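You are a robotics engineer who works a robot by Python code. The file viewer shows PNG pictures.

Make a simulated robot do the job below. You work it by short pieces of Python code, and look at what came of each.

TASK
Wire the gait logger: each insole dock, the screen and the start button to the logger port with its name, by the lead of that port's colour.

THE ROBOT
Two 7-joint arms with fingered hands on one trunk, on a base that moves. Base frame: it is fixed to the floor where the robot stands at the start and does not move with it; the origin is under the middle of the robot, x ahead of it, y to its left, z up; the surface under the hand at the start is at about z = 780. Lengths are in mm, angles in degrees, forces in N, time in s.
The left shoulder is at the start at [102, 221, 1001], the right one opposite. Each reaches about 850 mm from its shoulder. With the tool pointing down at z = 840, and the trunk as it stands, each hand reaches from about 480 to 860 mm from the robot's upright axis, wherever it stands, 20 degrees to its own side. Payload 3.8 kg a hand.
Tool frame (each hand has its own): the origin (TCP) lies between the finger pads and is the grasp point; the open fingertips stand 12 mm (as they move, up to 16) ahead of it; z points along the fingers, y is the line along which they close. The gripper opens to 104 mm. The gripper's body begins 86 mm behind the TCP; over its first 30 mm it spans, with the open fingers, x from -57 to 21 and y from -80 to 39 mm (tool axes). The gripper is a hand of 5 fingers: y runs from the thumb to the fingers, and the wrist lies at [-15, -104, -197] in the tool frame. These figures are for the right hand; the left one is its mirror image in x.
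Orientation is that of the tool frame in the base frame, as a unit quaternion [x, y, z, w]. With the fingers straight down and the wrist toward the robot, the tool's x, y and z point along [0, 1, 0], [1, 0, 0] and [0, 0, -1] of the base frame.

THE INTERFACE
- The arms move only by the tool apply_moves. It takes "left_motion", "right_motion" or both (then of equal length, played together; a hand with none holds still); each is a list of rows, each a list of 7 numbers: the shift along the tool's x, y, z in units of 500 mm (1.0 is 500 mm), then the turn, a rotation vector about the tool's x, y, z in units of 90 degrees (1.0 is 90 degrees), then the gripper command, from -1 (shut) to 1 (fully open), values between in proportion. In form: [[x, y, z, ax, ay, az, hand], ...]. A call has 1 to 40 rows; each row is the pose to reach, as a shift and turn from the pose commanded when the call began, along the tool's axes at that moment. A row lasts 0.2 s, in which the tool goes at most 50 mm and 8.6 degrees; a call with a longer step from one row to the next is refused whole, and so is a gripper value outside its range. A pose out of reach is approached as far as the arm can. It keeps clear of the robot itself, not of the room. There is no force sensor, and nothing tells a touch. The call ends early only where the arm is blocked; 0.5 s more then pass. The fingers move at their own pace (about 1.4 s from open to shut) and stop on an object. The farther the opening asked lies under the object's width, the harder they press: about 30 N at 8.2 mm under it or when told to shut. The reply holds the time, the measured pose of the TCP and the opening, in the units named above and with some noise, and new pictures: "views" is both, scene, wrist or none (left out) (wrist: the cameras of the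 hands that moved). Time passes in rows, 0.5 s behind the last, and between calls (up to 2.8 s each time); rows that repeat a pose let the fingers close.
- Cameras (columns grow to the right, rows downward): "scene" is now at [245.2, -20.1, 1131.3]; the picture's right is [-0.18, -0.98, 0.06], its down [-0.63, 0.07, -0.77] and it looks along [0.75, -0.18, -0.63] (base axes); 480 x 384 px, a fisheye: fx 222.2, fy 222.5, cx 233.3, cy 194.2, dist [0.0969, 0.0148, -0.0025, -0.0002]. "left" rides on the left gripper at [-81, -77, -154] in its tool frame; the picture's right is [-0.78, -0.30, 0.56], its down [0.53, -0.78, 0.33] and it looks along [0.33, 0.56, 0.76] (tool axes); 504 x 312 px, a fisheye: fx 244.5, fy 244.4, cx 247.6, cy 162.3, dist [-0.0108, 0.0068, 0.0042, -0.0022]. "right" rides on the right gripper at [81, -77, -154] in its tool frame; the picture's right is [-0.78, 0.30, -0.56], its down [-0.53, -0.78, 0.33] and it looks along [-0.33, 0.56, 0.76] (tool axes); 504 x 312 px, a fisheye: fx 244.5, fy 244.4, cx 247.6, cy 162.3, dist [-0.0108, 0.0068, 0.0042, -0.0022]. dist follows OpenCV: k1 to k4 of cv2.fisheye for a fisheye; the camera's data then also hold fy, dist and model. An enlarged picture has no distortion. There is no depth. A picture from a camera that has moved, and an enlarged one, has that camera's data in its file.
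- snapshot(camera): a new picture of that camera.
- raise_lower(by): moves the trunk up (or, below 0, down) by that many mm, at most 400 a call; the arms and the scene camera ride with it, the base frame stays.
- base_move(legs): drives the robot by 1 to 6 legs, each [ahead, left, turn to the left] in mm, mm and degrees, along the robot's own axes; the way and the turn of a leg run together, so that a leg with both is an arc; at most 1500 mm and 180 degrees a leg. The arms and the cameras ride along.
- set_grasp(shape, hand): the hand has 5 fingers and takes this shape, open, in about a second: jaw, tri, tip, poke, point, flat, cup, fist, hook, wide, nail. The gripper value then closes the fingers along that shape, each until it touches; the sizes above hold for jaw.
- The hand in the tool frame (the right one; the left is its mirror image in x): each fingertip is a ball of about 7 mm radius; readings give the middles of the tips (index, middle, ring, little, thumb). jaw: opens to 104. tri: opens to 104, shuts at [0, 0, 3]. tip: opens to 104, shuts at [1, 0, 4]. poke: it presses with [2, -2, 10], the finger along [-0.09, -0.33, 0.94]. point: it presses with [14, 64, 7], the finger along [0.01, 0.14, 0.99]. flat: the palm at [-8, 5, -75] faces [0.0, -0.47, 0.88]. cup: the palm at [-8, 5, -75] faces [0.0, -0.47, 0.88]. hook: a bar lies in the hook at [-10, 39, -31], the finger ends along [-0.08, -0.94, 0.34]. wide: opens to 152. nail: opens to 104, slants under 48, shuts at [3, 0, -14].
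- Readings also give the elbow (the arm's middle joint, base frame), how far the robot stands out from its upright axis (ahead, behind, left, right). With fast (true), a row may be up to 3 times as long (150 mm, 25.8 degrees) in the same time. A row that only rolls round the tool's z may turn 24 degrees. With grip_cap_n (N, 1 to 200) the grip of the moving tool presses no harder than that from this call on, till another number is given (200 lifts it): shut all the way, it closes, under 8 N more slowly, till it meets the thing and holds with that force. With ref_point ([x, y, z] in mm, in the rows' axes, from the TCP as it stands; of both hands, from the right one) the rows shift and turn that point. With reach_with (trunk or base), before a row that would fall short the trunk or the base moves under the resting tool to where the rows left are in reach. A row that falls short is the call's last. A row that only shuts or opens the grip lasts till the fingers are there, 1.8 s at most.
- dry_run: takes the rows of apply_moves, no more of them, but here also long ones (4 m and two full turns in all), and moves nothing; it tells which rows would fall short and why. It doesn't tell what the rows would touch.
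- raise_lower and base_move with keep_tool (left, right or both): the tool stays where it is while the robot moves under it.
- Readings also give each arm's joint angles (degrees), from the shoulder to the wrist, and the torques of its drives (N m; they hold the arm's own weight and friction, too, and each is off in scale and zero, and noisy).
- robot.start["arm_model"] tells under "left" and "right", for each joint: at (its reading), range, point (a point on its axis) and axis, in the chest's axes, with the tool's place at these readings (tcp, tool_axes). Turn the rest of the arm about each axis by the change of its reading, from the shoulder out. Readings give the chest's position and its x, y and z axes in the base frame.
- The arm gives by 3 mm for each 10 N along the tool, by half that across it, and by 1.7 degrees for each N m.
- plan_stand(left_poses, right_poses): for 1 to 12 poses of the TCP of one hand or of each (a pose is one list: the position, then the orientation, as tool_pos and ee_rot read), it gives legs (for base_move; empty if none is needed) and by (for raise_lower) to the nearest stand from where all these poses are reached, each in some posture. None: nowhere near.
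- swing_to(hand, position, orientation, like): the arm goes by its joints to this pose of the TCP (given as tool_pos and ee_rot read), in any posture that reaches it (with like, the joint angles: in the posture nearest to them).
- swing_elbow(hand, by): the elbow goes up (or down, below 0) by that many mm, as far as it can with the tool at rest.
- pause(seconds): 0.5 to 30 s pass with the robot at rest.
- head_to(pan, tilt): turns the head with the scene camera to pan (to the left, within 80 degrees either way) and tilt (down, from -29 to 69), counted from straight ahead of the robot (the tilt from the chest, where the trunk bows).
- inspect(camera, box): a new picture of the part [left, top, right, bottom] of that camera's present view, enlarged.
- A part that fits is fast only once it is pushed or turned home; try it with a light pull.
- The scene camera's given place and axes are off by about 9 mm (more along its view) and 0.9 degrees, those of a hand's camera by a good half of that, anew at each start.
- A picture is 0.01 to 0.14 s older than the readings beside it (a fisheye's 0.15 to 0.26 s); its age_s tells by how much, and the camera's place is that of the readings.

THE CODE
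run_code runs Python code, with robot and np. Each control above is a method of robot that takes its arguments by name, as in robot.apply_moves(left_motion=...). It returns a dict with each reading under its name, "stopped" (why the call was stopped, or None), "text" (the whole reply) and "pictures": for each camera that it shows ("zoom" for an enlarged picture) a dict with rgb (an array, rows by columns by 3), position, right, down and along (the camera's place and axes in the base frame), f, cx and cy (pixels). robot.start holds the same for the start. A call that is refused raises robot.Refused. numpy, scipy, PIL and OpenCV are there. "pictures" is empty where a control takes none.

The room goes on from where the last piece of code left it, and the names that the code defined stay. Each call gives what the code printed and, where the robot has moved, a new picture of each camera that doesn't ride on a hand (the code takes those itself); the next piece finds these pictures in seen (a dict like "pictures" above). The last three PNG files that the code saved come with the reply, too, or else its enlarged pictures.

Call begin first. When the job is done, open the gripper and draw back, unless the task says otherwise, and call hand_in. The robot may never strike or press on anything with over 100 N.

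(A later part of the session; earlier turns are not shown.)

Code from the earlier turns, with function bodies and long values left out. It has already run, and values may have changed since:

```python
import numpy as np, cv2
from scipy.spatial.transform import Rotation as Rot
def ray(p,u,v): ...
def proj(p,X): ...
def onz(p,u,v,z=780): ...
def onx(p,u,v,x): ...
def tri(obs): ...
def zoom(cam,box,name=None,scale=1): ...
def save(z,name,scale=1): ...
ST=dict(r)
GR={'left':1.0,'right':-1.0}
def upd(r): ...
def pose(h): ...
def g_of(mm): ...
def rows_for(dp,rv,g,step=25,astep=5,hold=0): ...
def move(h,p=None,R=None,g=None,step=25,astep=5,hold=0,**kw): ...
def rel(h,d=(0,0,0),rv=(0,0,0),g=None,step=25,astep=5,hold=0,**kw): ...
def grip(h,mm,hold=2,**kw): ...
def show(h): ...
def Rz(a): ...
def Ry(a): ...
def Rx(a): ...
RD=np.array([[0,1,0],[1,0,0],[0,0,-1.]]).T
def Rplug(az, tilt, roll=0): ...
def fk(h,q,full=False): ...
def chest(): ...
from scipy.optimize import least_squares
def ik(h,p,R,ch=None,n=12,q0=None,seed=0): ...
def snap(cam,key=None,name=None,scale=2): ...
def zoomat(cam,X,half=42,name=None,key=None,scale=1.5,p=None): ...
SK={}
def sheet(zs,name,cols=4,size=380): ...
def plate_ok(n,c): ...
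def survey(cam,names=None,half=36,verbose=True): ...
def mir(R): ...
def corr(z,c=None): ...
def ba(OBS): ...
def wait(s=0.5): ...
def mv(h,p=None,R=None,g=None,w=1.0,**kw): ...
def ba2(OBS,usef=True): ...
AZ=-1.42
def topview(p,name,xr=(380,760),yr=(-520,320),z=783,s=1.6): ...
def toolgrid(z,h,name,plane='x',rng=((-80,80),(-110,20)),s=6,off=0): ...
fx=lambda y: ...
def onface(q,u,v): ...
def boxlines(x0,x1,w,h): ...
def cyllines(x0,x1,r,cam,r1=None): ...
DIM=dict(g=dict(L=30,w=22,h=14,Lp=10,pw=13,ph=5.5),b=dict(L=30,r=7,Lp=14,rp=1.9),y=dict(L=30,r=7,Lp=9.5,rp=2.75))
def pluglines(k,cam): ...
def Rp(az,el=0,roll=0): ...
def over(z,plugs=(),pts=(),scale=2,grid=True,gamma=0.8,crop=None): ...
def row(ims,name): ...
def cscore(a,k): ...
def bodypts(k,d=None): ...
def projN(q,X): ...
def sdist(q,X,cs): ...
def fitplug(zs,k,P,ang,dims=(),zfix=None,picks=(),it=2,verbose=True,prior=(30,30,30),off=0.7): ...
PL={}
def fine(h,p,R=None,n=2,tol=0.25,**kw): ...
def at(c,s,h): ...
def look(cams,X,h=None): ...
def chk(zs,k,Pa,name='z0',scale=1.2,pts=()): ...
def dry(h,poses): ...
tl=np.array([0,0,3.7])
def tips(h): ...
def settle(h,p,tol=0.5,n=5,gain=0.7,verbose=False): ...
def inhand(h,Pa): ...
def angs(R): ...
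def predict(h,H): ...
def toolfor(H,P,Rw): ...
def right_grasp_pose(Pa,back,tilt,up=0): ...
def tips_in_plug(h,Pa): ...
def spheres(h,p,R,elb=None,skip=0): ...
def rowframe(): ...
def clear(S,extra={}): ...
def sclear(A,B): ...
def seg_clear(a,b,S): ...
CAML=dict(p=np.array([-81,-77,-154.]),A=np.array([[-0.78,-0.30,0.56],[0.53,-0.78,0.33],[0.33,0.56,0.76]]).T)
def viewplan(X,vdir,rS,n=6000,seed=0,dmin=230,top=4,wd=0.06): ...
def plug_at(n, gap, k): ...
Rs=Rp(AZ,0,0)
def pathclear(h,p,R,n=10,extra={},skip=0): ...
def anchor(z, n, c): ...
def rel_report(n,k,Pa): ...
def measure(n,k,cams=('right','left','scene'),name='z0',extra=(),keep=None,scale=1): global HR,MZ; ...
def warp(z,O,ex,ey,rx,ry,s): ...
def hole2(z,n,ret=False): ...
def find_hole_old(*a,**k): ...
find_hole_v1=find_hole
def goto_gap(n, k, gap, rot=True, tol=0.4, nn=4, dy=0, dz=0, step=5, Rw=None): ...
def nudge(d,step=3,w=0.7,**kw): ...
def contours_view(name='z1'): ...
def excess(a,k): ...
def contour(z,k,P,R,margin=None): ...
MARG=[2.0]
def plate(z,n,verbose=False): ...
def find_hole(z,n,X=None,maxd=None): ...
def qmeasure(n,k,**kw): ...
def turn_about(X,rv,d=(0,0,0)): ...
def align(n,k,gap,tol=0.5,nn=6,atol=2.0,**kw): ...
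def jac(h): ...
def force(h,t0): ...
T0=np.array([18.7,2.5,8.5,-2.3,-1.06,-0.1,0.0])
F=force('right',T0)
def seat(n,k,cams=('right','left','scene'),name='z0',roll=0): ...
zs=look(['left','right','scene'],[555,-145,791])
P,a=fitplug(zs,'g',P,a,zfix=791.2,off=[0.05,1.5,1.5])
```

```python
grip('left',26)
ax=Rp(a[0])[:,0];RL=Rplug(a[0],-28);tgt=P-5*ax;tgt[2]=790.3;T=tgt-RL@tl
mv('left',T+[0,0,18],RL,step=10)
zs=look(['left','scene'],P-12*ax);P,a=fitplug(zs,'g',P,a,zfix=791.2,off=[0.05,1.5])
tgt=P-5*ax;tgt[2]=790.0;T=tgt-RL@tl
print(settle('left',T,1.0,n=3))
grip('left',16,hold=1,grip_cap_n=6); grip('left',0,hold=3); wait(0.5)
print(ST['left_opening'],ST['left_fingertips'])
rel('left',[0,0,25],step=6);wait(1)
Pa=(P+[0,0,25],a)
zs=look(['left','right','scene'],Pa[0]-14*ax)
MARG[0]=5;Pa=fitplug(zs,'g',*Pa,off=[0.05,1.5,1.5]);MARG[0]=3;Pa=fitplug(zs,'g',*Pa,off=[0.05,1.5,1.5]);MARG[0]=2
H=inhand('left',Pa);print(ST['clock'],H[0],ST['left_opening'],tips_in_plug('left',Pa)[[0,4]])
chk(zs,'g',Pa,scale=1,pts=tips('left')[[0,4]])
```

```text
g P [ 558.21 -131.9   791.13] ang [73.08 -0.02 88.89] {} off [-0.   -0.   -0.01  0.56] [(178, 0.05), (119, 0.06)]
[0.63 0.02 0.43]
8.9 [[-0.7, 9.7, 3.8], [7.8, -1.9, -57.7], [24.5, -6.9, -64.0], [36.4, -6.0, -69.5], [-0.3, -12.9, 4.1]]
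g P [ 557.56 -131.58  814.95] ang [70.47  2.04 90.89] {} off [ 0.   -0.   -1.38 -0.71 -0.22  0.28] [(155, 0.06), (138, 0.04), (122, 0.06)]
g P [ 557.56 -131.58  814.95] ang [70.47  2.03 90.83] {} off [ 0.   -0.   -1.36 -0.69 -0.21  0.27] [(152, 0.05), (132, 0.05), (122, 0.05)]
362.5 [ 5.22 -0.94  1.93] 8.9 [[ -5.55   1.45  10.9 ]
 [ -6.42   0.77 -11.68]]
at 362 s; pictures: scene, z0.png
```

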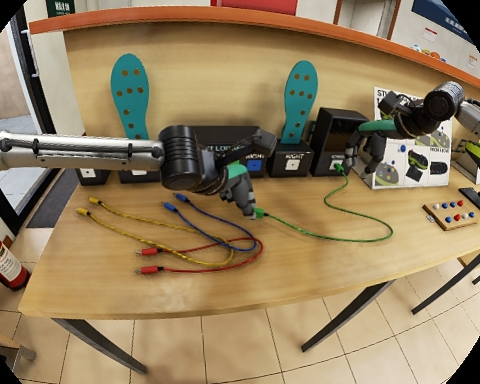

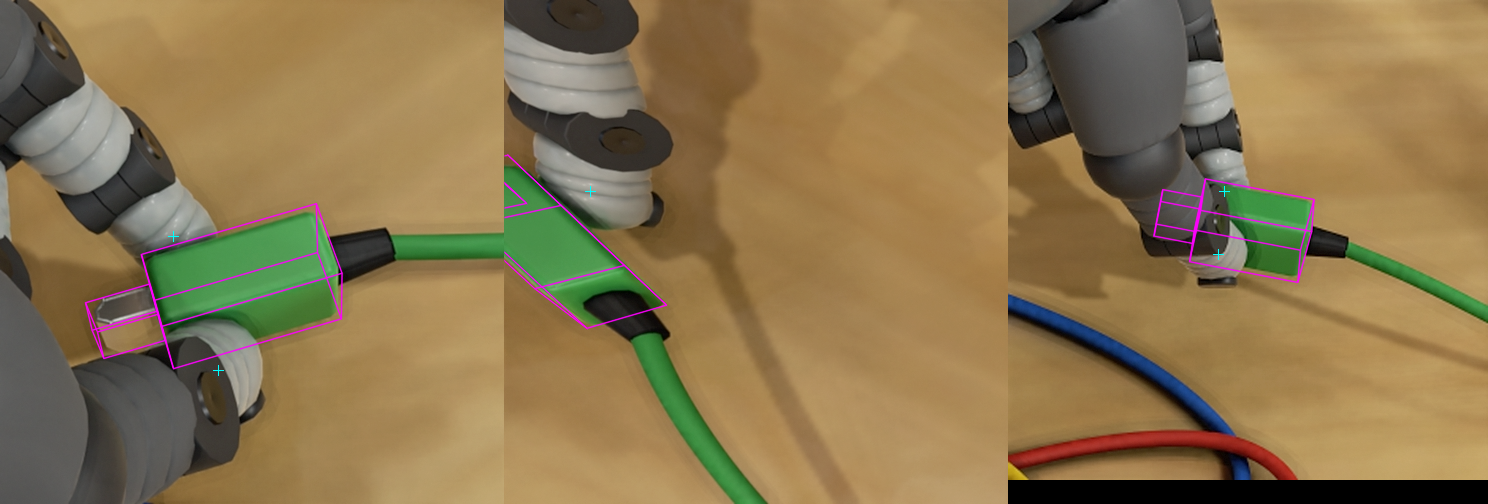

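```python
mv('left',*toolfor(H,[570,-150,890],Rp(72,0,90)),step=12,w=0)
mv('left',*toolfor(H,[570,-150,945],Rp(78,0,20)),step=8,astep=4);show('left')
Pa=predict('left',H);Rw=Rp(*Pa[1])
mv('right',*right_grasp_pose(Pa,60,18,45),step=15);show('right')
def refit(k,Pa,off,cams=('left','right','scene')):
    zs=look(cams,Pa[0]-12*Rp(*Pa[1])[:,0])
    MARG[0]=4;Pa=fitplug(zs,k,*Pa,off=off,verbose=False,prior=(10,10,10));MARG[0]=2.5;Pa=fitplug(zs,k,*Pa,off=off,prior=(10,10,10));MARG[0]=2
    return zs,Pa
zs,Pa=refit('g',Pa,[1,.05,1])
mv('right',*right_grasp_pose(Pa,32,18,14),step=8)
mv('right',*right_grasp_pose(Pa,22,18,0),step=4)
zs,Pa=refit('g',Pa,[1,.05,1])
print(tips_in_plug('right',Pa)[[0,1,4]],tips_in_plug('left',Pa)[[0,4]])
chk(zs,'g',Pa,scale=1,pts=tips('right')[[0,1,4]])
```

```text
left [ 565.5 -154.9  946.5] x [ 0.63  0.75 -0.21] y [ 0.33 -0.02  0.94] z [ 0.7  -0.66 -0.26] open 8.9 q [107.4, 21.6, -107.7, 112.1, -40.1, -66.9, 132.4] elb [380.2, 301.8, 992.0]
right [ 574.2 -214.   990.8] x [0.31 0.91 0.28] y [ 0.92 -0.2  -0.34] z [-0.25  0.36 -0.9 ] open 33.5 q [-33.9, 124.0, 72.2, 93.6, 107.2, -80.3, 57.5] elb [250.0, -444.9, 1114.2]
g P [ 571.13 -152.69  946.26] ang [78.86  3.21 21.66] {} off [ 0.28 -0.7  -0.    0.01 -0.06 -0.19] [(148, 0.05), (127, 0.04), (158, 0.07)]
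g P [ 570.13 -153.48  945.72] ang [77.84  3.28 20.57] {} off [ 0.53 -0.63 -0.01  0.01  0.71  0.42] [(110, 0.07), (123, 0.01), (96, 0.08)]
[[-11.56 -22.74   0.59]
 [-27.77 -22.76  -3.87]
 [-19.99  25.46   0.7 ]] [[ -5.27   1.79   9.57]
 [ -6.17   1.43 -11.45]]
at 379 s; pictures: scene, z0.png
```

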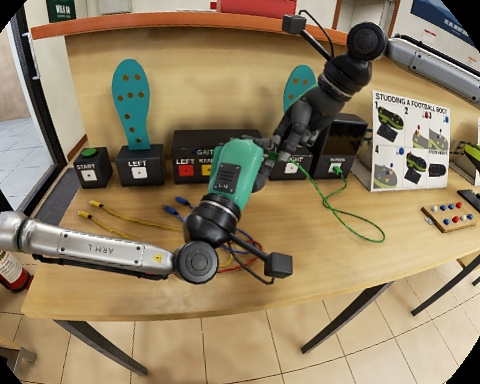

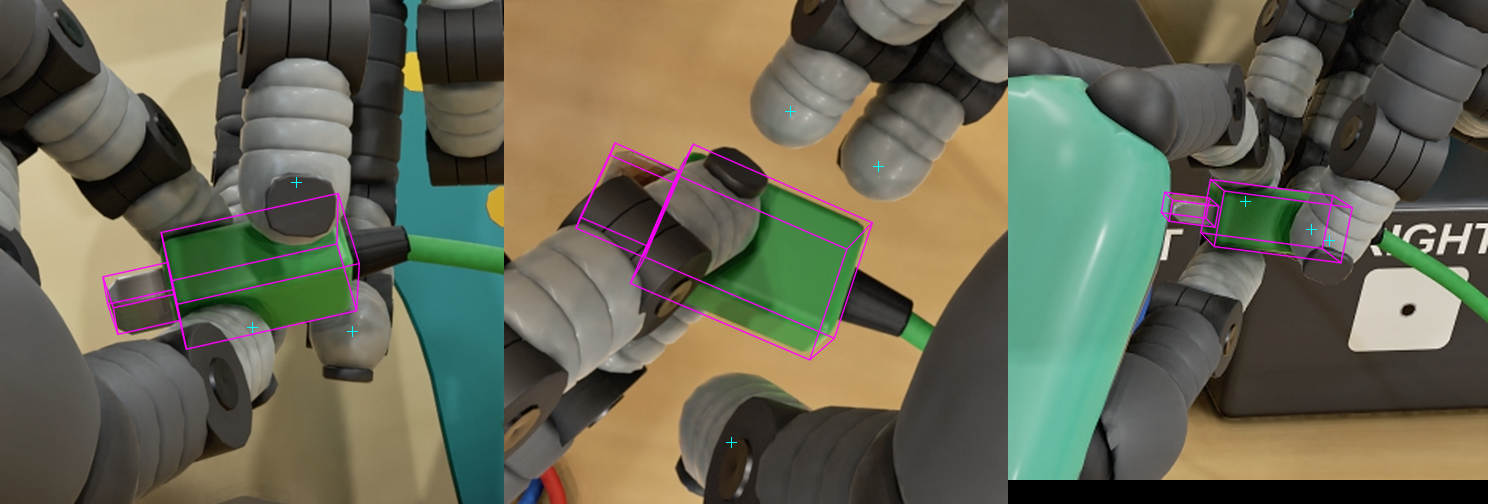

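```python
Rw=Rp(*Pa[1])
print(settle('right',pose('right')[0]+Rw@np.array([3,-1.3,0]),0.7,n=3))
grip('right',26);
grip('right',0,hold=4,grip_cap_n=8);wait(0.5);print(ST['right_opening'],ST['right_fingertips'])
grip('left',24,hold=3)
pL,RL=pose('left')
rel('left',Rw[:,0]*25-RL[:,2]*15,step=5)
rel('left',Rw[:,0]*60-RL[:,2]*10,step=15);wait(1)
zs,Pa=refit('g',Pa,[1,.05,1]);HR=inhand('right',Pa);print(HR[0],angs(HR[1]@np.diag([1.,-1,-1])),tips_in_plug('right',Pa)[[0,1,4]])
chk(zs,'g',Pa,scale=1,pts=tips('right')[[0,1,4]])
upd(robot.set_grasp(shape='fist',hand='left'))
for dy in [0,-150,-250]:
    o=ik('right',toolfor(HR,plug_at('Lg',-10,'g')+[0,dy,0],Rs)[0],toolfor(HR,[0,0,0],Rs)[1],n=1,q0=[-48,125,59,89,65,-91,131]);print(dy,o)
```

```text
[-0.23 -0.4   0.08]
13.0 [[9.8, 12.1, 4.2], [-7.7, 13.3, 3.9], [-24.8, -5.7, -64.7], [-36.6, -5.8, -70.1], [0.5, -15.9, 3.2]]
g P [ 570.18 -151.74  945.32] ang [78.99  3.9  20.75] {} off [-1.54  0.62  0.    0.01 -0.97  0.68] [(105, 0.07), (151, 0.05), (81, 0.07)]
[17.35 -0.2   9.36] [-0.56 17.6  -0.81] [[ -8.87 -12.26   2.42]
 [-26.38 -12.71  -2.61]
 [-18.19  15.85   1.34]]
0 []
-150 [(np.float64(3.657874003692996e-11), array([-60.39, 147.  ,  73.84,  75.2 ,  64.59, -96.74, 138.31]), array([ 357.32, -355.69, 1048.99]))]
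-250 [(np.float64(6.510346008866321), array([-47.94, 140.49,  53.16,  75.39,  73.95, -82.65, 132.85]), array([ 327.62, -388.  , 1086.71]))]
at 394 s; pictures: scene, z0.png
```

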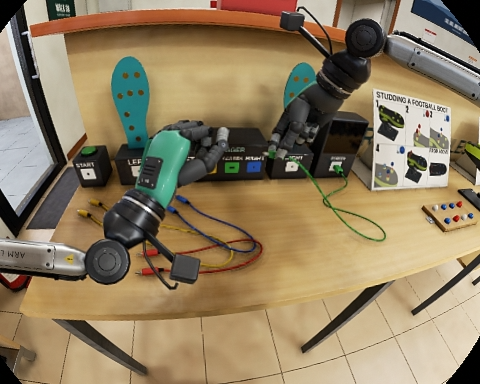

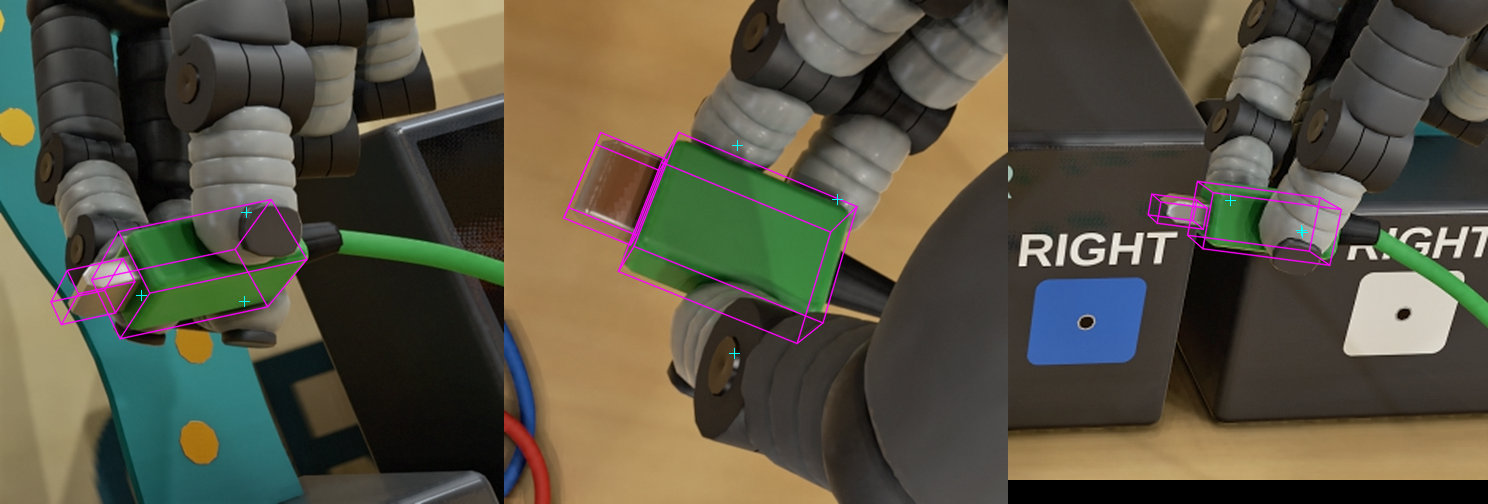

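```python
mv('left',[520,120,990],Rplug(78,-28,-40),step=20,w=0)
r=upd(robot.head_to(pan=65,tilt=45));wait(1);p=snap('scene',None,'z0');print(ST['stands out'])
r=upd(robot.head_to(pan=20,tilt=60));wait(1);p2=snap('scene',None,'z1')
```

```text
[631.0, 316.0, 578.0, 519.0]
at 402 s; pictures: scene, z0.png, z1.png
```

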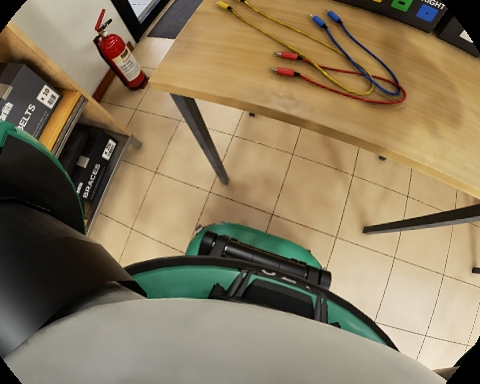

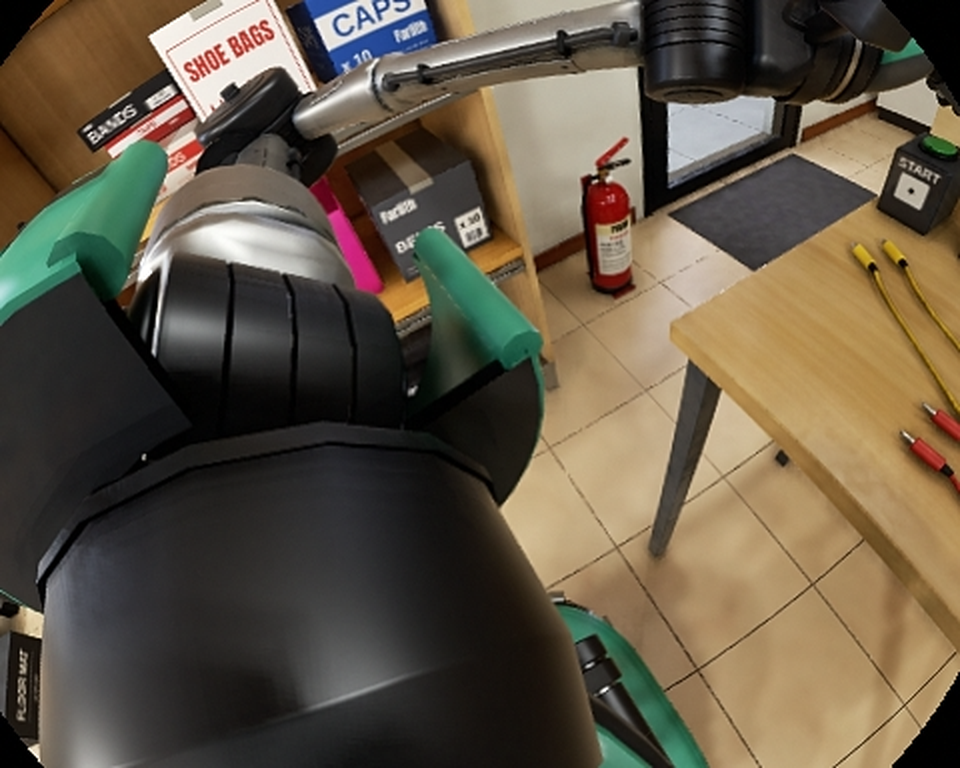

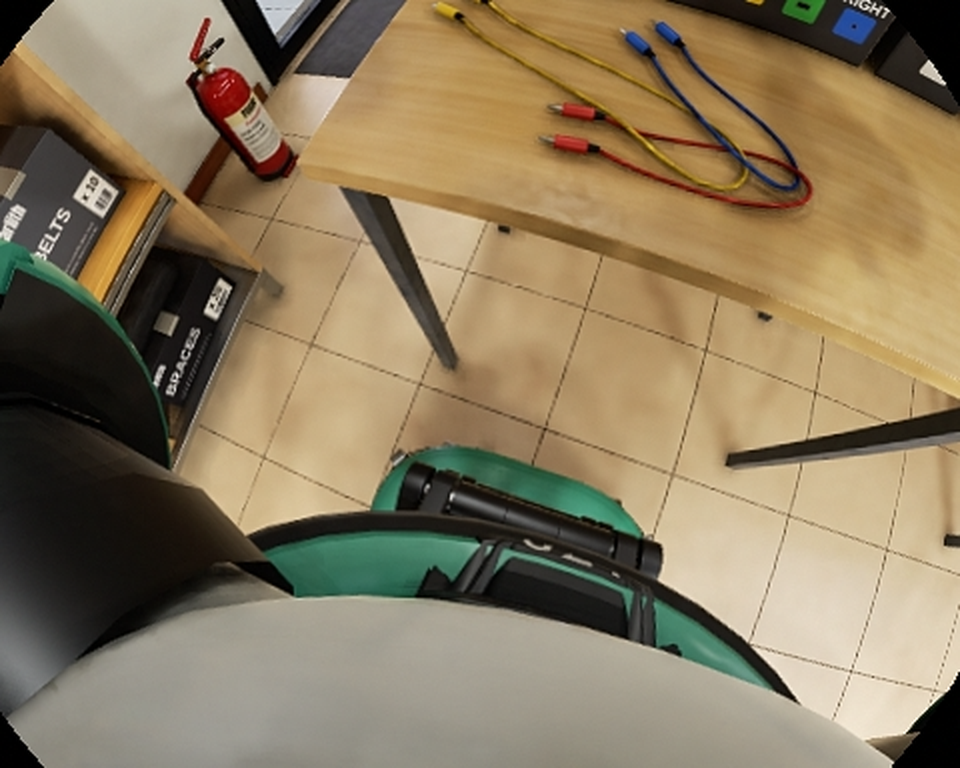

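```python
q1,q2=corr(p),corr(p2)
print('shelf foot',onz(q2,275/2,293/2,0),onz(q1,553/2,388/2,0))
print('leg foot',onz(q2,452/2,366/2,0),onz(q1,657/2,556/2,0),onz(q2,730/2,461/2,0))
print('shelf lower edge',onz(q2,263/2,270/2,80),onz(q2,172/2,465/2,80))
print('exting',onz(q2,280/2,172/2,0))
print('base front',[onz(q2,u/2,v/2,250) for u,v in[(378,500),(400,460),(450,446),(540,468),(620,505)]])
for nm,br in [('A',[-48,125,59,89,65,-91,131]),('B',[110,30,-94,68,57,-100,136])]:
  for n,roll in [('Lg',0),('Lb',0),('Lb',25),('Lr',25),('Le',25),('St',25),('St',45)]:
    out=[]
    for dy in [0,150,280]:
        R=Rplug(AZ,17,roll);o=ik('right',SK[n]-[18,dy,0],R,n=1,q0=br);out.append((round(o[0][0]),np.round(o[0][1]).astype(int).tolist()) if o else None)
    print(nm,n,roll,out)
```

```text
shelf foot [466.64 848.22   0.  ] [474.61 834.08   0.  ]
leg foot [417.6  269.45   0.  ] [416.04 259.53   0.  ] [ 407.33 -471.17    0.  ]
shelf lower edge [500.12 860.11  80.  ] [-90.89 890.65  80.  ]
exting [ 872.8  1055.78    0.  ]
base front [array([ 72.58, 259.8 , 250.  ]), array([159.06, 246.03, 250.  ]), array([216.39, 164.07, 250.  ]), array([232.25,  -8.44, 250.  ]), array([ 213.9 , -170.64,  250.  ])]
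A Lg 0 [None, (0, [-66, 147, 81, 74, 59, -100, 136]), (8, [-48, 139, 51, 73, 74, -80, 129])]
A Lb 0 [None, (2, [-51, 145, 57, 75, 73, -86, 136]), (11, [-46, 136, 47, 70, 75, -75, 123])]
A Lb 25 [(0, [-63, 147, 82, 75, 79, -87, 142]), (10, [-45, 137, 52, 73, 96, -71, 126]), (15, [-46, 132, 46, 59, 103, -67, 106])]
A Lr 25 [None, None, (6, [-48, 141, 56, 74, 94, -73, 131])]
A Le 25 [None, None, None]
A St 25 [None, None, None]
A St 45 [None, None, None]
B Lg 0 [(13, [117, 9, -106, 60, 70, -102, 144]), (16, [115, 33, -101, 74, 60, -99, 136]), (21, [108, 47, -89, 73, 50, -94, 122])]
B Lb 0 [(14, [118, 19, -105, 68, 67, -101, 143]), (17, [113, 40, -96, 75, 55, -98, 130]), (24, [105, 51, -84, 70, 46, -91, 114])]
B Lb 25 [(25, [113, 33, -92, 75, 75, -90, 141]), (27, [109, 49, -86, 73, 72, -88, 125]), (31, [106, 53, -80, 59, 70, -84, 105])]
B Lr 25 [(23, [113, 5, -92, 54, 76, -92, 149]), (25, [113, 29, -92, 72, 75, -90, 143]), (27, [110, 44, -88, 74, 72, -88, 130])]
B Le 25 [None, (23, [113, 10, -93, 59, 76, -92, 148]), (25, [113, 30, -92, 72, 75, -90, 141])]
B St 25 [None, None, (23, [113, 9, -92, 57, 76, -92, 147])]
B St 45 [None, (20, [106, -3, -80, 45, 76, -82, 150]), (24, [105, 21, -81, 67, 79, -82, 148])]
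at 402 s; pictures: none, as the robot has not moved
```

```python
upd(robot.head_to(pan=-25,tilt=22))
mv('left',[560,60,970],Rplug(78,-35,-50),step=20,w=0.5);print(ST['stands out'],ST['left_elbow'])
r=upd(robot.base_move(legs=[[0,250,0]],keep_tool='both'));wait(1)
print(r['text'][:200]);print(ST['robot x, y, heading'],ST['stands out']);show('left');show('right')
OBS=[]
def relocal(cams=('scene',),names=None,apply=True):
    # rigid shift of the socket row (x,y,z,yaw) from plate sightings
    global AZ
    ob=[]
    for c in cams:
        p=snap(c);Hh,W=p['rgb'].shape[:2]
        for n in names or SK:
            u,v=proj(p,SK[n])
            if not(25<u<W-25 and 20<v<Hh-20): continue
            z=zoomat(c,SK[n],30,p=p);h=find_hole_v1(z,n)
            if h is not None: ob.append((c,n,corr(z),h))
    c0=SK['Lr'].copy()
    def res(x):
        r=[]
        for c,n,q,h in ob:
            o,d=ray(q,*h);D=c0+Rz(x[3])@(SK[n]-c0)+x[:3]-o;r+=list((D-(D@d)*d)/0.5)
        return np.r_[r,x[2]/0.3]
    o=least_squares(res,np.zeros(4),loss='soft_l1');x=o.x
    print('shift',x,[(c[0],n,round(float(e)*.5,1)) for (c,n,_,_),e in zip(ob,np.linalg.norm(o.fun[:-1].reshape(-1,3),axis=1))])
    if apply:
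        for n in SK: SK[n]=c0+Rz(x[3])@(SK[n]-c0)+x[:3]*[1,1,0]
        AZ+=x[3]
    return x
relocal(('scene','left','right'),apply=False)
```

```text
[631.0, 316.0, 558.0, 519.0] [215.8, 492.5, 1019.4]
clock: 411.2
left_tool_pos: [560.8, 65.0, 969.7]
left_ee_rot: [0.753, 0.444, 0.039, 0.485]
left_opening: 0.0
left_shape: fist
left_fingertips: [[-5.7, -4.8, -58.0], [9.3, -6.3, -57.3], [24.5, -10.0, -
[-3.6, 255.2, -0.0] [631.0, 316.0, 352.0, 545.0]
left [560.5  64.8 969.9] x [ 0.6   0.71 -0.37] y [ 0.63 -0.14  0.76] z [ 0.49 -0.7  -0.53] open 0.0 q [117.6, 20.5, -101.2, 112.2, -6.2, -52.0, 127.1] elb [382.5, 551.1, 1045.3]
right [ 569.3 -166.6  947.2] x [0.3  0.89 0.34] y [ 0.91 -0.16 -0.37] z [-0.28  0.42 -0.86] open 13.1 q [-36.0, 108.8, 68.0, 75.6, 110.4, -83.7, 24.9] elb [204.0, -237.4, 1068.3]
shift [ 0.61 -0.29 -0.69  0.07] [('s', 'St', 35.7), ('s', 'Ly', 0.2), ('s', 'Lg', 0.2), ('s', 'Lb', 0.3), ('s', 'Ri', 0.3), ('s', 'Sc', 106.3), ('l', 'Le', 0.5), ('l', 'Lr', 0.2), ('l', 'Ly', 0.2), ('l', 'Lg', 0.1), ('l', 'Lb', 0.2), ('l', 'Ri', 0.4), ('l', 'Sc', 4.0), ('r', 'St', 100.6), ('r', 'Le', 0.3), ('r', 'Lr', 0.2), ('r', 'Ly', 0.5), ('r', 'Lg', 0.6), ('r', 'Lb', 0.8)]
at 412 s; pictures: scene, 914_zoom.png, 915_zoom.png, 916_zoom.png
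```

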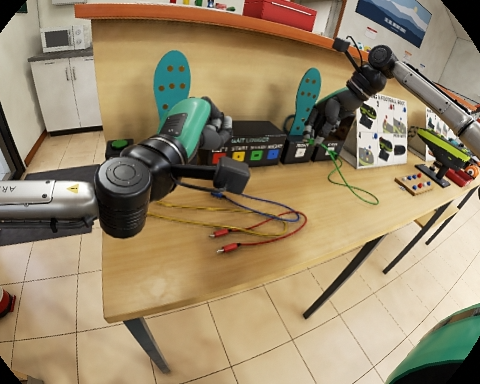

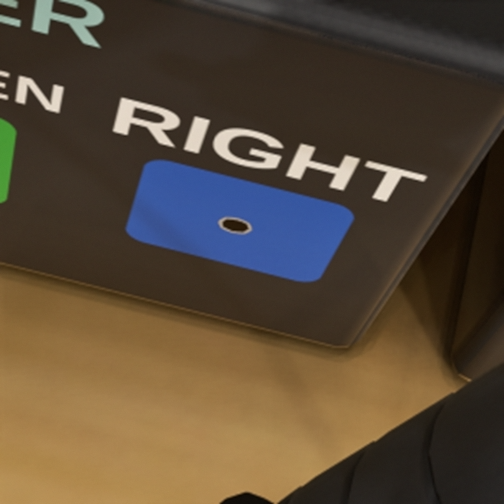

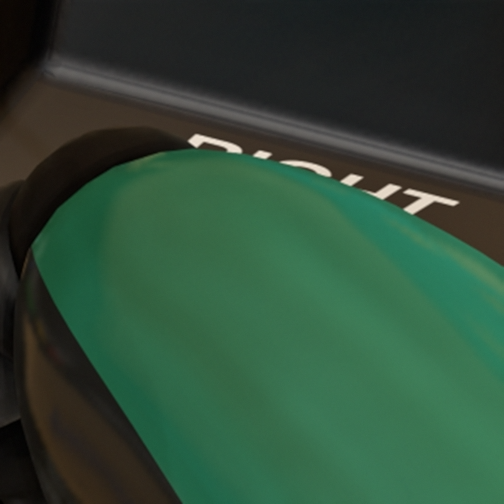

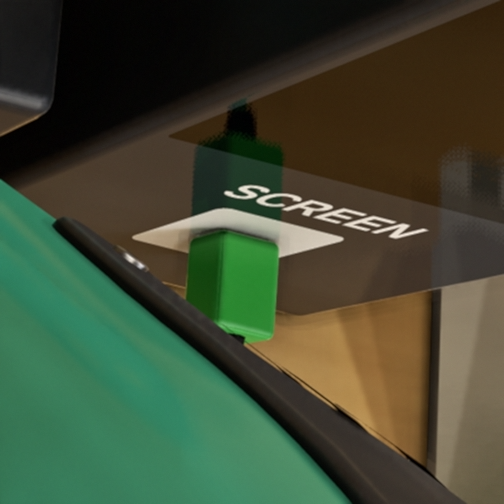

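```python
def viewplan(X,vdir,rS,n=9000,seed=0,dmin=230,top=4,wd=0.06,Rref=None,extra_box={}):
    rs=np.random.RandomState(seed);vdir=np.array(vdir,float);vdir/=np.linalg.norm(vdir);cp,cR=chest();sh=cp+cR@np.array([39.6,221.1,0.2]);C=[]
    extra=dict(leads=(-335,0,-600,300,782,815),plugs=(-90,0,-450,270,782,845),shelf=(-1200,-150,830,1500,0,2000),**extra_box)
    sc=snap('scene')['position'];Rref=Rplug(80,-50,-30) if Rref is None else Rref
    for i in range(n):
        v=vdir+rs.randn(3)*0.13;v/=np.linalg.norm(v);d=rs.uniform(dmin,520);c=X+v*d
        hx=np.radians(rs.uniform(15,44));vy=np.radians(rs.uniform(-18,18))
        t=CAML['A']@np.array([np.sin(hx)*np.cos(vy),np.sin(vy),np.cos(hx)*np.cos(vy)]);t/=np.linalg.norm(t)
        R=Rot.from_rotvec(-v*rs.uniform(-np.pi,np.pi)).as_matrix()@Rot.align_vectors([-v],[t])[0].as_matrix()
        p=c-R@CAML['p'];w=p+R@np.array([15,-104,-197])
        if np.linalg.norm(w-sh)>585 or np.linalg.norm(w-sh)<300: continue
        dR=np.degrees(Rot.from_matrix(R@Rref.T).magnitude())
        if dR>80: continue
        C.append((np.degrees(np.arccos(v@vdir))+wd*d+0.05*dR,p,R,c))
    C.sort(key=lambda x:x[0]);out=[]
    for cost,p,R,c in C[:1500]:
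        S=spheres('left',p,R)
        if clear(S,extra)[0]<20 or sclear(S,rS)<35 or min(seg_clear(sc,X+dx,S) for dx in([0,0,0],[-60,0,0]))<12: continue
        o=ik('left',p,R,n=1,q0=ST['left_joint angles'])
        if not o or o[0][0]<8: continue
        S=spheres('left',p,R,o[0][2])
        if clear(S,extra)[0]<15 or seg_clear(sc,X,S)<10: continue
        out.append((p,R,c,o[0]))
        if len(out)>=top: break
    for p,R,c,o in out: print('tcp',p,'cam',c,'dir',(c-X)/np.linalg.norm(c-X),round(np.linalg.norm(c-X)),'q',np.round(o[1]),pathclear('left',p,R))
    return out
def rspheres(n,k,Rw):
    S=[]
    for gap in(-10,50):
        p,R=toolfor(HR,plug_at(n,gap,k),Rw);o=ik('right',p,R,n=1,q0=ST['right_joint angles'])
        S+=spheres('right',p,R,o[0][2] if o else None);print(gap,clear(spheres('right',p,R)[4:]),o)
    return S
V=viewplan(SK['Lg'],[-0.33,0.9,0.25],rspheres('Lg','g',Rs))
r=dry('right',[toolfor(HR,[590,-140,890],Rp(40,0,10)),toolfor(HR,[620,-122,850],Rs),toolfor(HR,plug_at('Lg',45,'g'),Rs),toolfor(HR,plug_at('Lg',-12,'g'),Rs)])
```

```text
-10 (np.float64(68.8), 'logger', 0) [(np.float64(6.832042534390496), array([-47.68, 140.17,  52.56,  75.47,  74.06, -82.21, 132.73]), array([ 327.1 , -135.95, 1088.1 ]))]
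50 (np.float64(116.9), 'logger', 2) [(np.float64(14.636883817838822), array([-37.81, 132.36,  45.22,  93.91,  73.42, -83.98, 140.5 ]), array([ 289.16, -168.62, 1108.28]))]
tcp [689.73  60.39 924.41] cam [567.14 205.88 927.4 ] dir [-0.4   0.88  0.27] 374 q [ 94.   7. -75.  51. -10.  34.  76.] ((np.float64(32.7), 'insL', 1), 197)
tcp [691.66  66.31 958.42] cam [571.1  211.05 931.58] dir [-0.38  0.88  0.28] 378 q [ 95.   9. -72.  56. -17.  33.  64.] ((np.float64(41.8), 'insL', 1), 198)
tcp [687.26  88.31 909.98] cam [556.35 225.74 923.45] dir [-0.4   0.88  0.25] 394 q [ 91.  14. -75.  61. -11.  27.  81.] ((np.float64(27.9), 'dockL', 1), 198)
tcp [707.62  73.75 907.57] cam [570.   201.2  939.58] dir [-0.39  0.87  0.31] 372 q [101.   8. -81.  56. -40.  27.  97.] ((np.float64(21.8), 'dockL', 0), 198)
every row is in reach
right fingertips at the last pose, as now bent (base frame): [[707.0, -134.0, 827.0], [690.0, -134.0, 821.0], [654.0, -117.0, 883.0], [641.0, -116.0, 885.0], [700.0, -106.0, 826.0]]
at 412 s; pictures: scene
```

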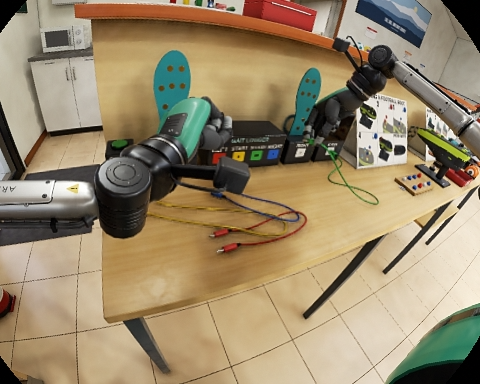

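```python
r=dry('left',[(V[1][0],V[1][1])])
mv('left',V[1][0],V[1][1],step=15,astep=4,w=0);show('left')
mv('right',*toolfor(HR,[590,-140,890],Rp(40,0,10)),step=12,w=0)
mv('right',*toolfor(HR,[620,-120,850],Rs),step=12,w=0.7)
mv('right',*toolfor(HR,plug_at('Lg',40,'g'),Rs),step=8);show('right')
ANC={};MARG[0]=4.5;Pa,tip=measure('Lg','g');MARG[0]=2.5;Pa,tip=measure('Lg','g');MARG[0]=2.5
```

```text
every row is in reach
left fingertips at the last pose, as now bent (base frame): [[664.0, 114.0, 978.0], [677.0, 117.0, 983.0], [688.0, 127.0, 991.0], [697.0, 134.0, 997.0], [662.0, 67.0, 972.0]]
left [692.3  68.3 957.9] x [0.86 0.24 0.44] y [-0.23 -0.59  0.78] z [ 0.45 -0.77 -0.45] open 0.0 q [81.3, -0.8, -40.3, 55.8, -63.3, 43.4, 83.2] elb [367.6, 452.6, 893.9]
right [ 646.1 -121.6  828.2] x [ 0.95 -0.04  0.31] y [-0.04 -1.   -0.02] z [ 0.31  0.01 -0.95] open 13.4 q [-48.5, 129.1, 59.1, 90.8, 66.6, -89.2, 137.2] elb [293.0, -178.0, 1076.2]
   right anchor [1.22 0.26 0.18]
   left anchor [ 0.12  0.41 -1.15]
   scene anchor [ 0.   -0.01  0.01]
g P [ 664.51 -120.57  825.1 ] ang [-0.78  0.8   1.51] {} off [-0.14 -0.01  0.06 -0.15 -0.13 -0.  ] [(170, 0.1), (111, 0.08), (88, 0.09)]
   in hand [16.5  -1.65  8.63] [-1.44 17.14  0.81] open 13.4
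Lg: tip (ahead,left,up) [-40.53  -0.08   0.27] yaw,pitch,roll [0.64 0.8  1.51]
   right anchor [1.2  0.27 0.17]
   left anchor [ 0.12  0.41 -1.14]
   scene anchor [ 0.   -0.01  0.01]
g P [ 664.53 -120.59  825.09] ang [-0.79  0.81  1.6 ] {} off [-0.1  -0.02  0.05 -0.12 -0.13  0.01] [(148, 0.09), (107, 0.07), (88, 0.08)]
   in hand [16.52 -1.63  8.65] [-1.43 17.13  0.89] open 13.4
Lg: tip (ahead,left,up) [-40.51  -0.1    0.26] yaw,pitch,roll [0.63 0.81 1.6 ]
at 424 s; pictures: scene, z0.png
```

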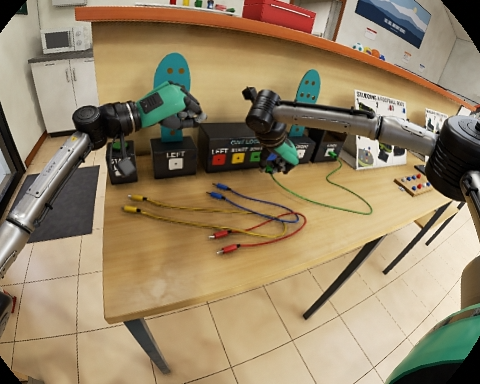

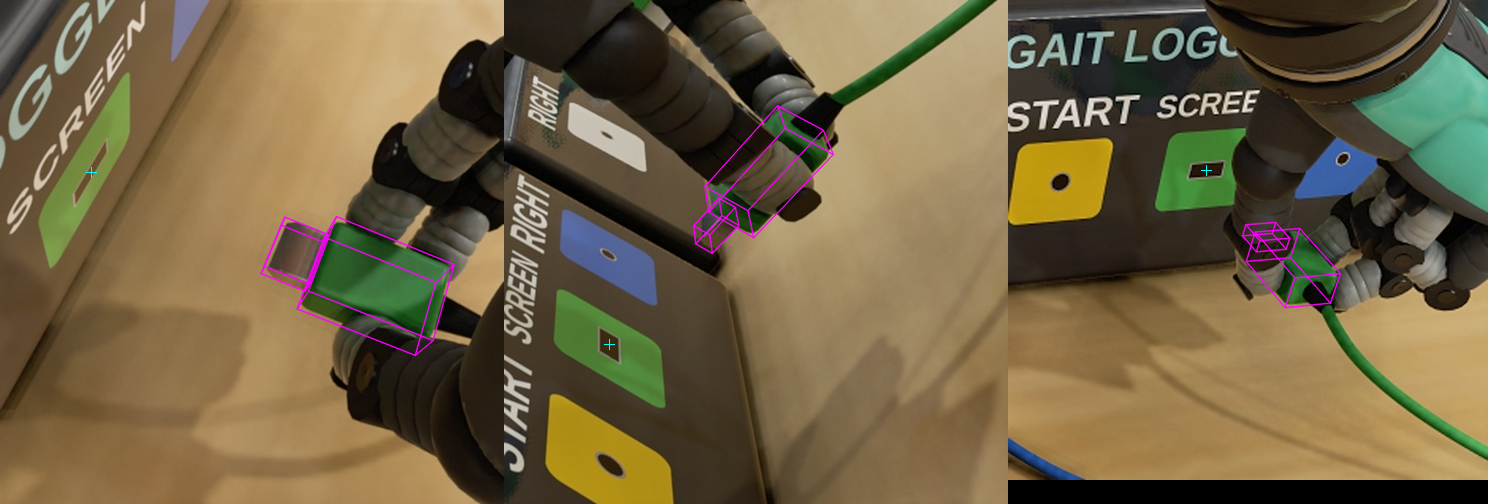

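```python
NEI=dict(Lg=['Ly','Lr'],Lb=['Ly','Lr'],Ly=['Lr'],Lr=[],Ri=['Ly','Lr'],Le=['St'],St=[],Sc=[])
def measure(n,k,cams=('right','left','scene'),name='z0',extra=(),keep=None,scale=1):
    global HR,MZ
    Pa=predict('right',HR);Rw=Rp(*Pa[1]);rear=Pa[0]-Rw[:,0]*30;X=(rear+SK[n]+Rw[:,0]*8)/2
    hs=np.linalg.norm(rear-SK[n])/2+12;zs=[];off=[]
    for c in cams:
        z=look([c],X,{c:hs})[0];h=find_hole(z,n);e=None
        if h is not None:
            e=anchor(z,n,h)[1]
            if c!='right' and c in ANC and np.linalg.norm(e-ANC[c])>2.5: print('  jump',c,e);e=None
        if e is None and c!='right':
            for m in NEI[n]:
                zz=look([c],SK[m],{c:28})[0];h=hole2(zz,m)
                if h is not None: e=anchor(zz,m,h)[1];break
        z=dict(z)
        if e is not None:
            ANC[c]=e;print('  ',c,'anchor',e);off.append(0.12 if c!='scene' else 0.2)
        else:
            print('  ',c,'no hole');off.append(0.4 if (c in ANC and c!='right') else 1.2)
        z['position']=np.array(z['position'])+ANC.get(c,0);zs.append(z)
    zs+=list(extra);off+=[0.12]*len(extra)
    m0=MARG[0];MARG[0]=3.5;Pa=fitplug(zs,k,*Pa,off=off,prior=(4,4,4),verbose=False,it=1);MARG[0]=2.0
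    Pa=fitplug(zs,k,*Pa,off=off,prior=(4,4,4));MZ=zs;MARG[0]=m0
    H=inhand('right',Pa);print('   in hand',H[0],angs(H[1]@np.diag([1.,-1,-1])),'open',ST['right_opening'])
    HR=H
    tip=rel_report(n,k,Pa)
    row([over(z,[(k,Pa[0],Rp(*Pa[1]))],scale=scale,grid=False,pts=[SK[n]]) for z in zs],name)
    return Pa,tip
nudge([26,0,-0.2],step=4)
Pa,tip=align('Lg','g',13,tol=0.7,nn=3)
T0=np.array(ST['right_joint torques'])
nudge([9,-tip[1],-tip[2]],step=2)
Pa,tip=align('Lg','g',3.5,tol=0.7,nn=4)
```

```text
nudge [26.   0.  -0.2] read [26.81 -0.24  0.1 ] tq [18.95, 2.25, 8.7, -2.17, -1.03, -0.15, 0.04]
Lg: tip (ahead,left,up) [-14.07   0.19  -0.42] yaw,pitch,roll [0.75 0.85 1.36] | ['right:-']  [ 1.25  0.29  0.05 -0.   -0.06 -0.13] [(136, 0.07), (97, 0.04), (87, 0.06)] open 13.4
nudge [ 9.   -0.19  0.42] read [ 8.22 -0.7   0.6 ] tq [19.11, 2.05, 8.73, -2.23, -1.01, -0.15, 0.02]
Lg: tip (ahead,left,up) [-5.23 -0.06  0.63] yaw,pitch,roll [1.   0.94 1.29] | ['right:-']  [ 1.06 -0.28  0.04 -0.02 -0.1  -0.08] [(146, 0.07), (99, 0.04), (78, 0.08)] open 13.4
Lg: tip (ahead,left,up) [-4.06 -0.57  0.03] yaw,pitch,roll [0.94 0.93 1.22] | ['right:-']  [-0.22  0.44  0.   -0.03 -0.1   0.03] [(146, 0.06), (97, 0.03), (77, 0.1)] open 13.4
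at 429 s; pictures: scene, z0.png
```

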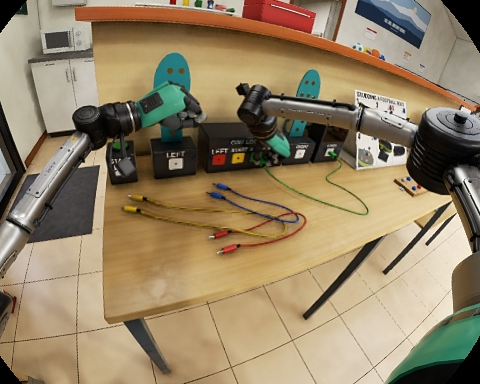

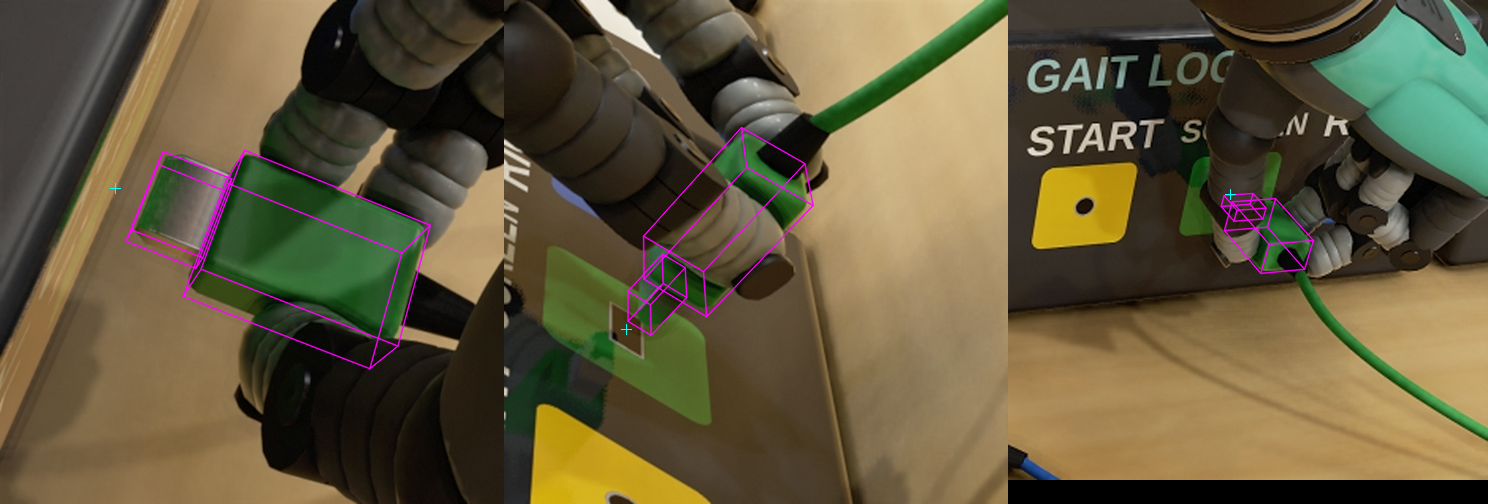

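```python
T0=np.array(ST['right_joint torques'])
def push(n,k,tip,steps,fmax=12,cap=13,cams=('left','scene'),gain=0.6):
    last=tip[0]
    for d in steps:
        lat=-np.clip(tip[1:]*gain,-1,1)*(1 if tip[0]<4 else 0.3)
        kw=dict(grip_cap_n=cap) if tip[0]>1.5 else {}
        rel('right',Rz(AZ)@np.r_[d,lat],step=1,**kw);wait(0.7)
        Pa,tip=qmeasure(n,k,cams=cams,scale=1.4 if len(cams)==2 else 1);F=force('right',T0);print('    F',F,'index at',tips_in_plug('right',Pa)[0])
        if F[0]>fmax or (tip[0]<3 and F[0]>7): break
    return Pa,tip,F
Pa,tip,F=push('Lg','g',tip,[3.5,3,3,3,3,3,2.5,2.5],fmax=11)
```

```text
Lg: tip (ahead,left,up) [-0.95 -0.07 -0.32] yaw,pitch,roll [0.24 0.79 1.43] | []  [-0.05 -0.03 -0.08  0.2 ] [(73, 0.05), (72, 0.09)] open 13.4
    F [-0.05 -0.08  0.33] index at [ -8.04 -14.87   2.44]
Lg: tip (ahead,left,up) [1.81 0.54 0.07] yaw,pitch,roll [-0.3  -1.2   1.23] | []  [-0.01 -0.04 -0.12  0.06] [(75, 0.06), (68, 0.1)] open 13.9
    F [ 0.7  -0.1   1.04] index at [ -8.9  -13.7    3.12]
Lg: tip (ahead,left,up) [2.96 0.82 0.17] yaw,pitch,roll [1.68 1.33 0.76] | []  [-0.02 -0.04 -0.12  0.13] [(75, 0.08), (69, 0.1)] open 11.6
    F [ 2.68 -0.29  1.17] index at [ -9.58 -14.32   2.08]
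Lg: tip (ahead,left,up) [3.58 1.13 0.45] yaw,pitch,roll [ 2.87  2.25 -0.22] | []  [-0.02 -0.04 -0.12  0.1 ] [(73, 0.09), (78, 0.08)] open 11.7
    F [ 4.8  -0.35  1.4 ] index at [ -7.29 -13.71   1.09]
Lg: tip (ahead,left,up) [4.91 0.84 0.52] yaw,pitch,roll [ 2.75  2.98 -0.33] | []  [-0.01 -0.04 -0.12  0.06] [(75, 0.07), (76, 0.09)] open 11.8
    F [ 7.63 -0.83  1.24] index at [ -7.58 -14.51   1.48]
Lg: tip (ahead,left,up) [ 8.63 -0.09 -0.02] yaw,pitch,roll [ 1.24  1.32 -0.65] | []  [-0.02 -0.02 -0.07  0.08] [(70, 0.03), (76, 0.1)] open 12.1
    F [ 7.62 -1.58  1.37] index at [ -6.9  -14.07   2.15]
Lg: tip (ahead,left,up) [ 9.88 -0.29 -0.13] yaw,pitch,roll [-0.24 -0.11 -0.25] | []  [-0.03 -0.01 -0.03  0.11] [(66, 0.03), (74, 0.11)] open 12.0
    F [ 9.64 -1.7   1.71] index at [ -5.97 -13.14   2.01]
Lg: tip (ahead,left,up) [ 9.83 -0.56 -0.22] yaw,pitch,roll [-0.84 -0.6  -0.24] | []  [-0.01 -0.01 -0.03  0.04] [(63, 0.03), (73, 0.09)] open 12.1
    F [13.27 -2.86  2.63] index at [ -6.8  -14.16   1.75]
at 443 s; pictures: scene, z0.png
```

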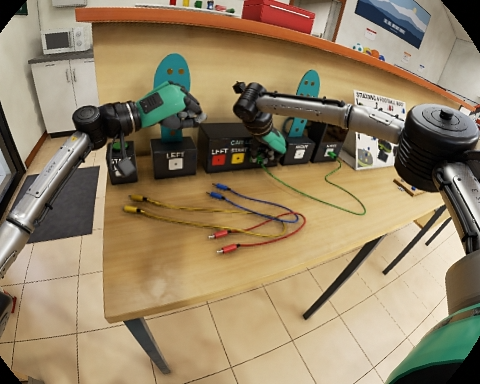

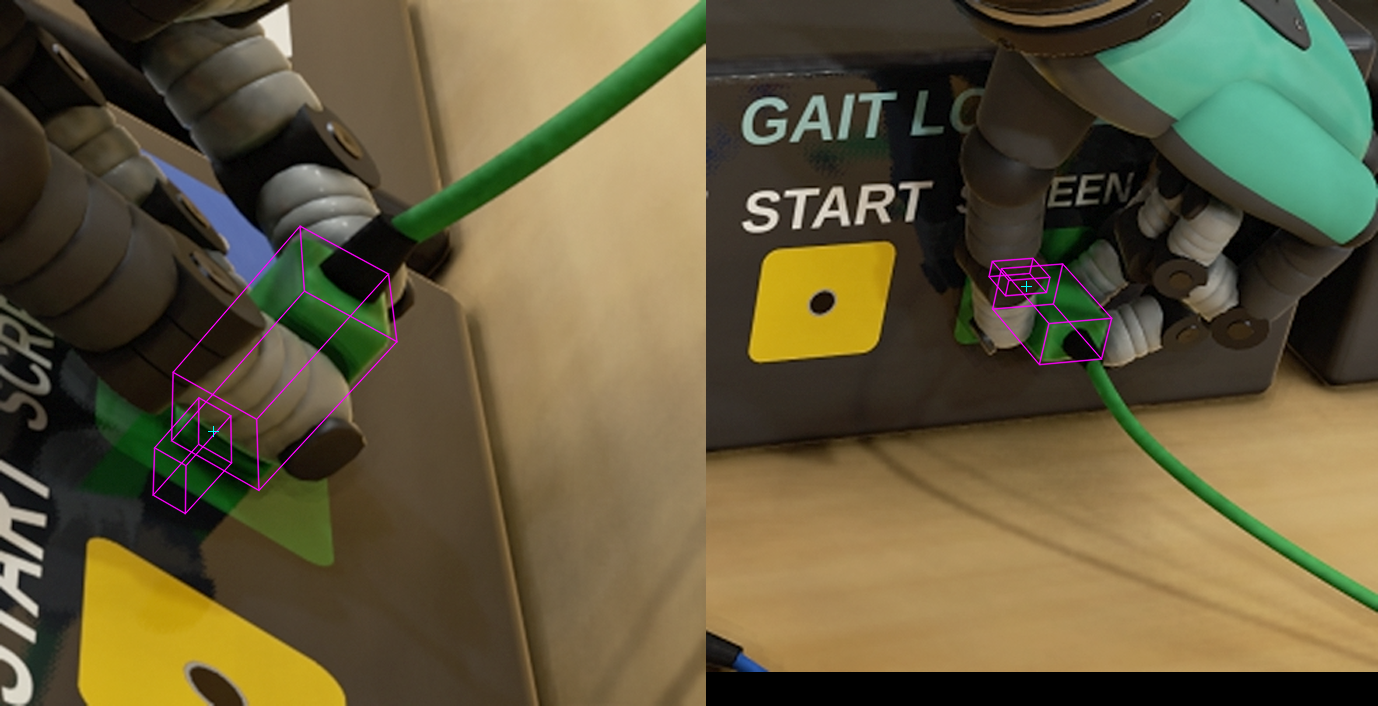

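```python
def ease(n,k,target=-1.0,cams=('left','scene')):
    for i in range(6):
        F=force('right',T0)
        if F[0]<target: break
        rel('right',Rz(AZ)@np.array([-np.clip((F[0]-target+0.8)*0.45,1,4),-np.clip(F[1]*0.15,-.6,.6),0]),step=1);wait(0.6)
    Pa,tip=qmeasure(n,k,cams=cams);print('pull',force('right',T0));return tip
def release(mm=30):
    grip('right',mm,hold=2);wait(0.5)
    R=pose('right')[1]
    rel('right',-R[:,2]*16+Rz(AZ)@np.array([-4,0,0]),step=4);rel('right',Rz(AZ)@np.array([-32,0,22]),step=8);wait(1)
ease('Lg','g');release();seat('Lg','g');show('right')
```

```text
Lg: tip (ahead,left,up) [ 9.87 -0.32 -0.06] yaw,pitch,roll [-0.6   0.54  1.28] | []  [-0.01 -0.03 -0.09  0.08] [(74, 0.06), (72, 0.08)] open 11.0
pull [-1.94 -0.82 -1.96]
g P [ 714.59 -121.75  825.02] ang [-1.43  0.76  1.41] {} off [-0.51  0.06  0.   -0.03 -0.02 -0.  ] [(157, 0.02), (109, 0.03), (49, 0.09)]
[1.5, 0.15, 0.15]
Lg: tip (ahead,left,up) [ 9.57 -0.13  0.18] yaw,pitch,roll [-0.01  0.76  1.41]
right [ 654.3 -122.6  864.7] x [ 0.95 -0.04  0.31] y [-0.04 -1.   -0.02] z [ 0.31  0.01 -0.95] open 28.8 q [-46.3, 130.3, 61.3, 87.8, 68.3, -91.8, 133.3] elb [292.4, -173.8, 1085.5]
at 455 s; pictures: scene, z0.png
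```

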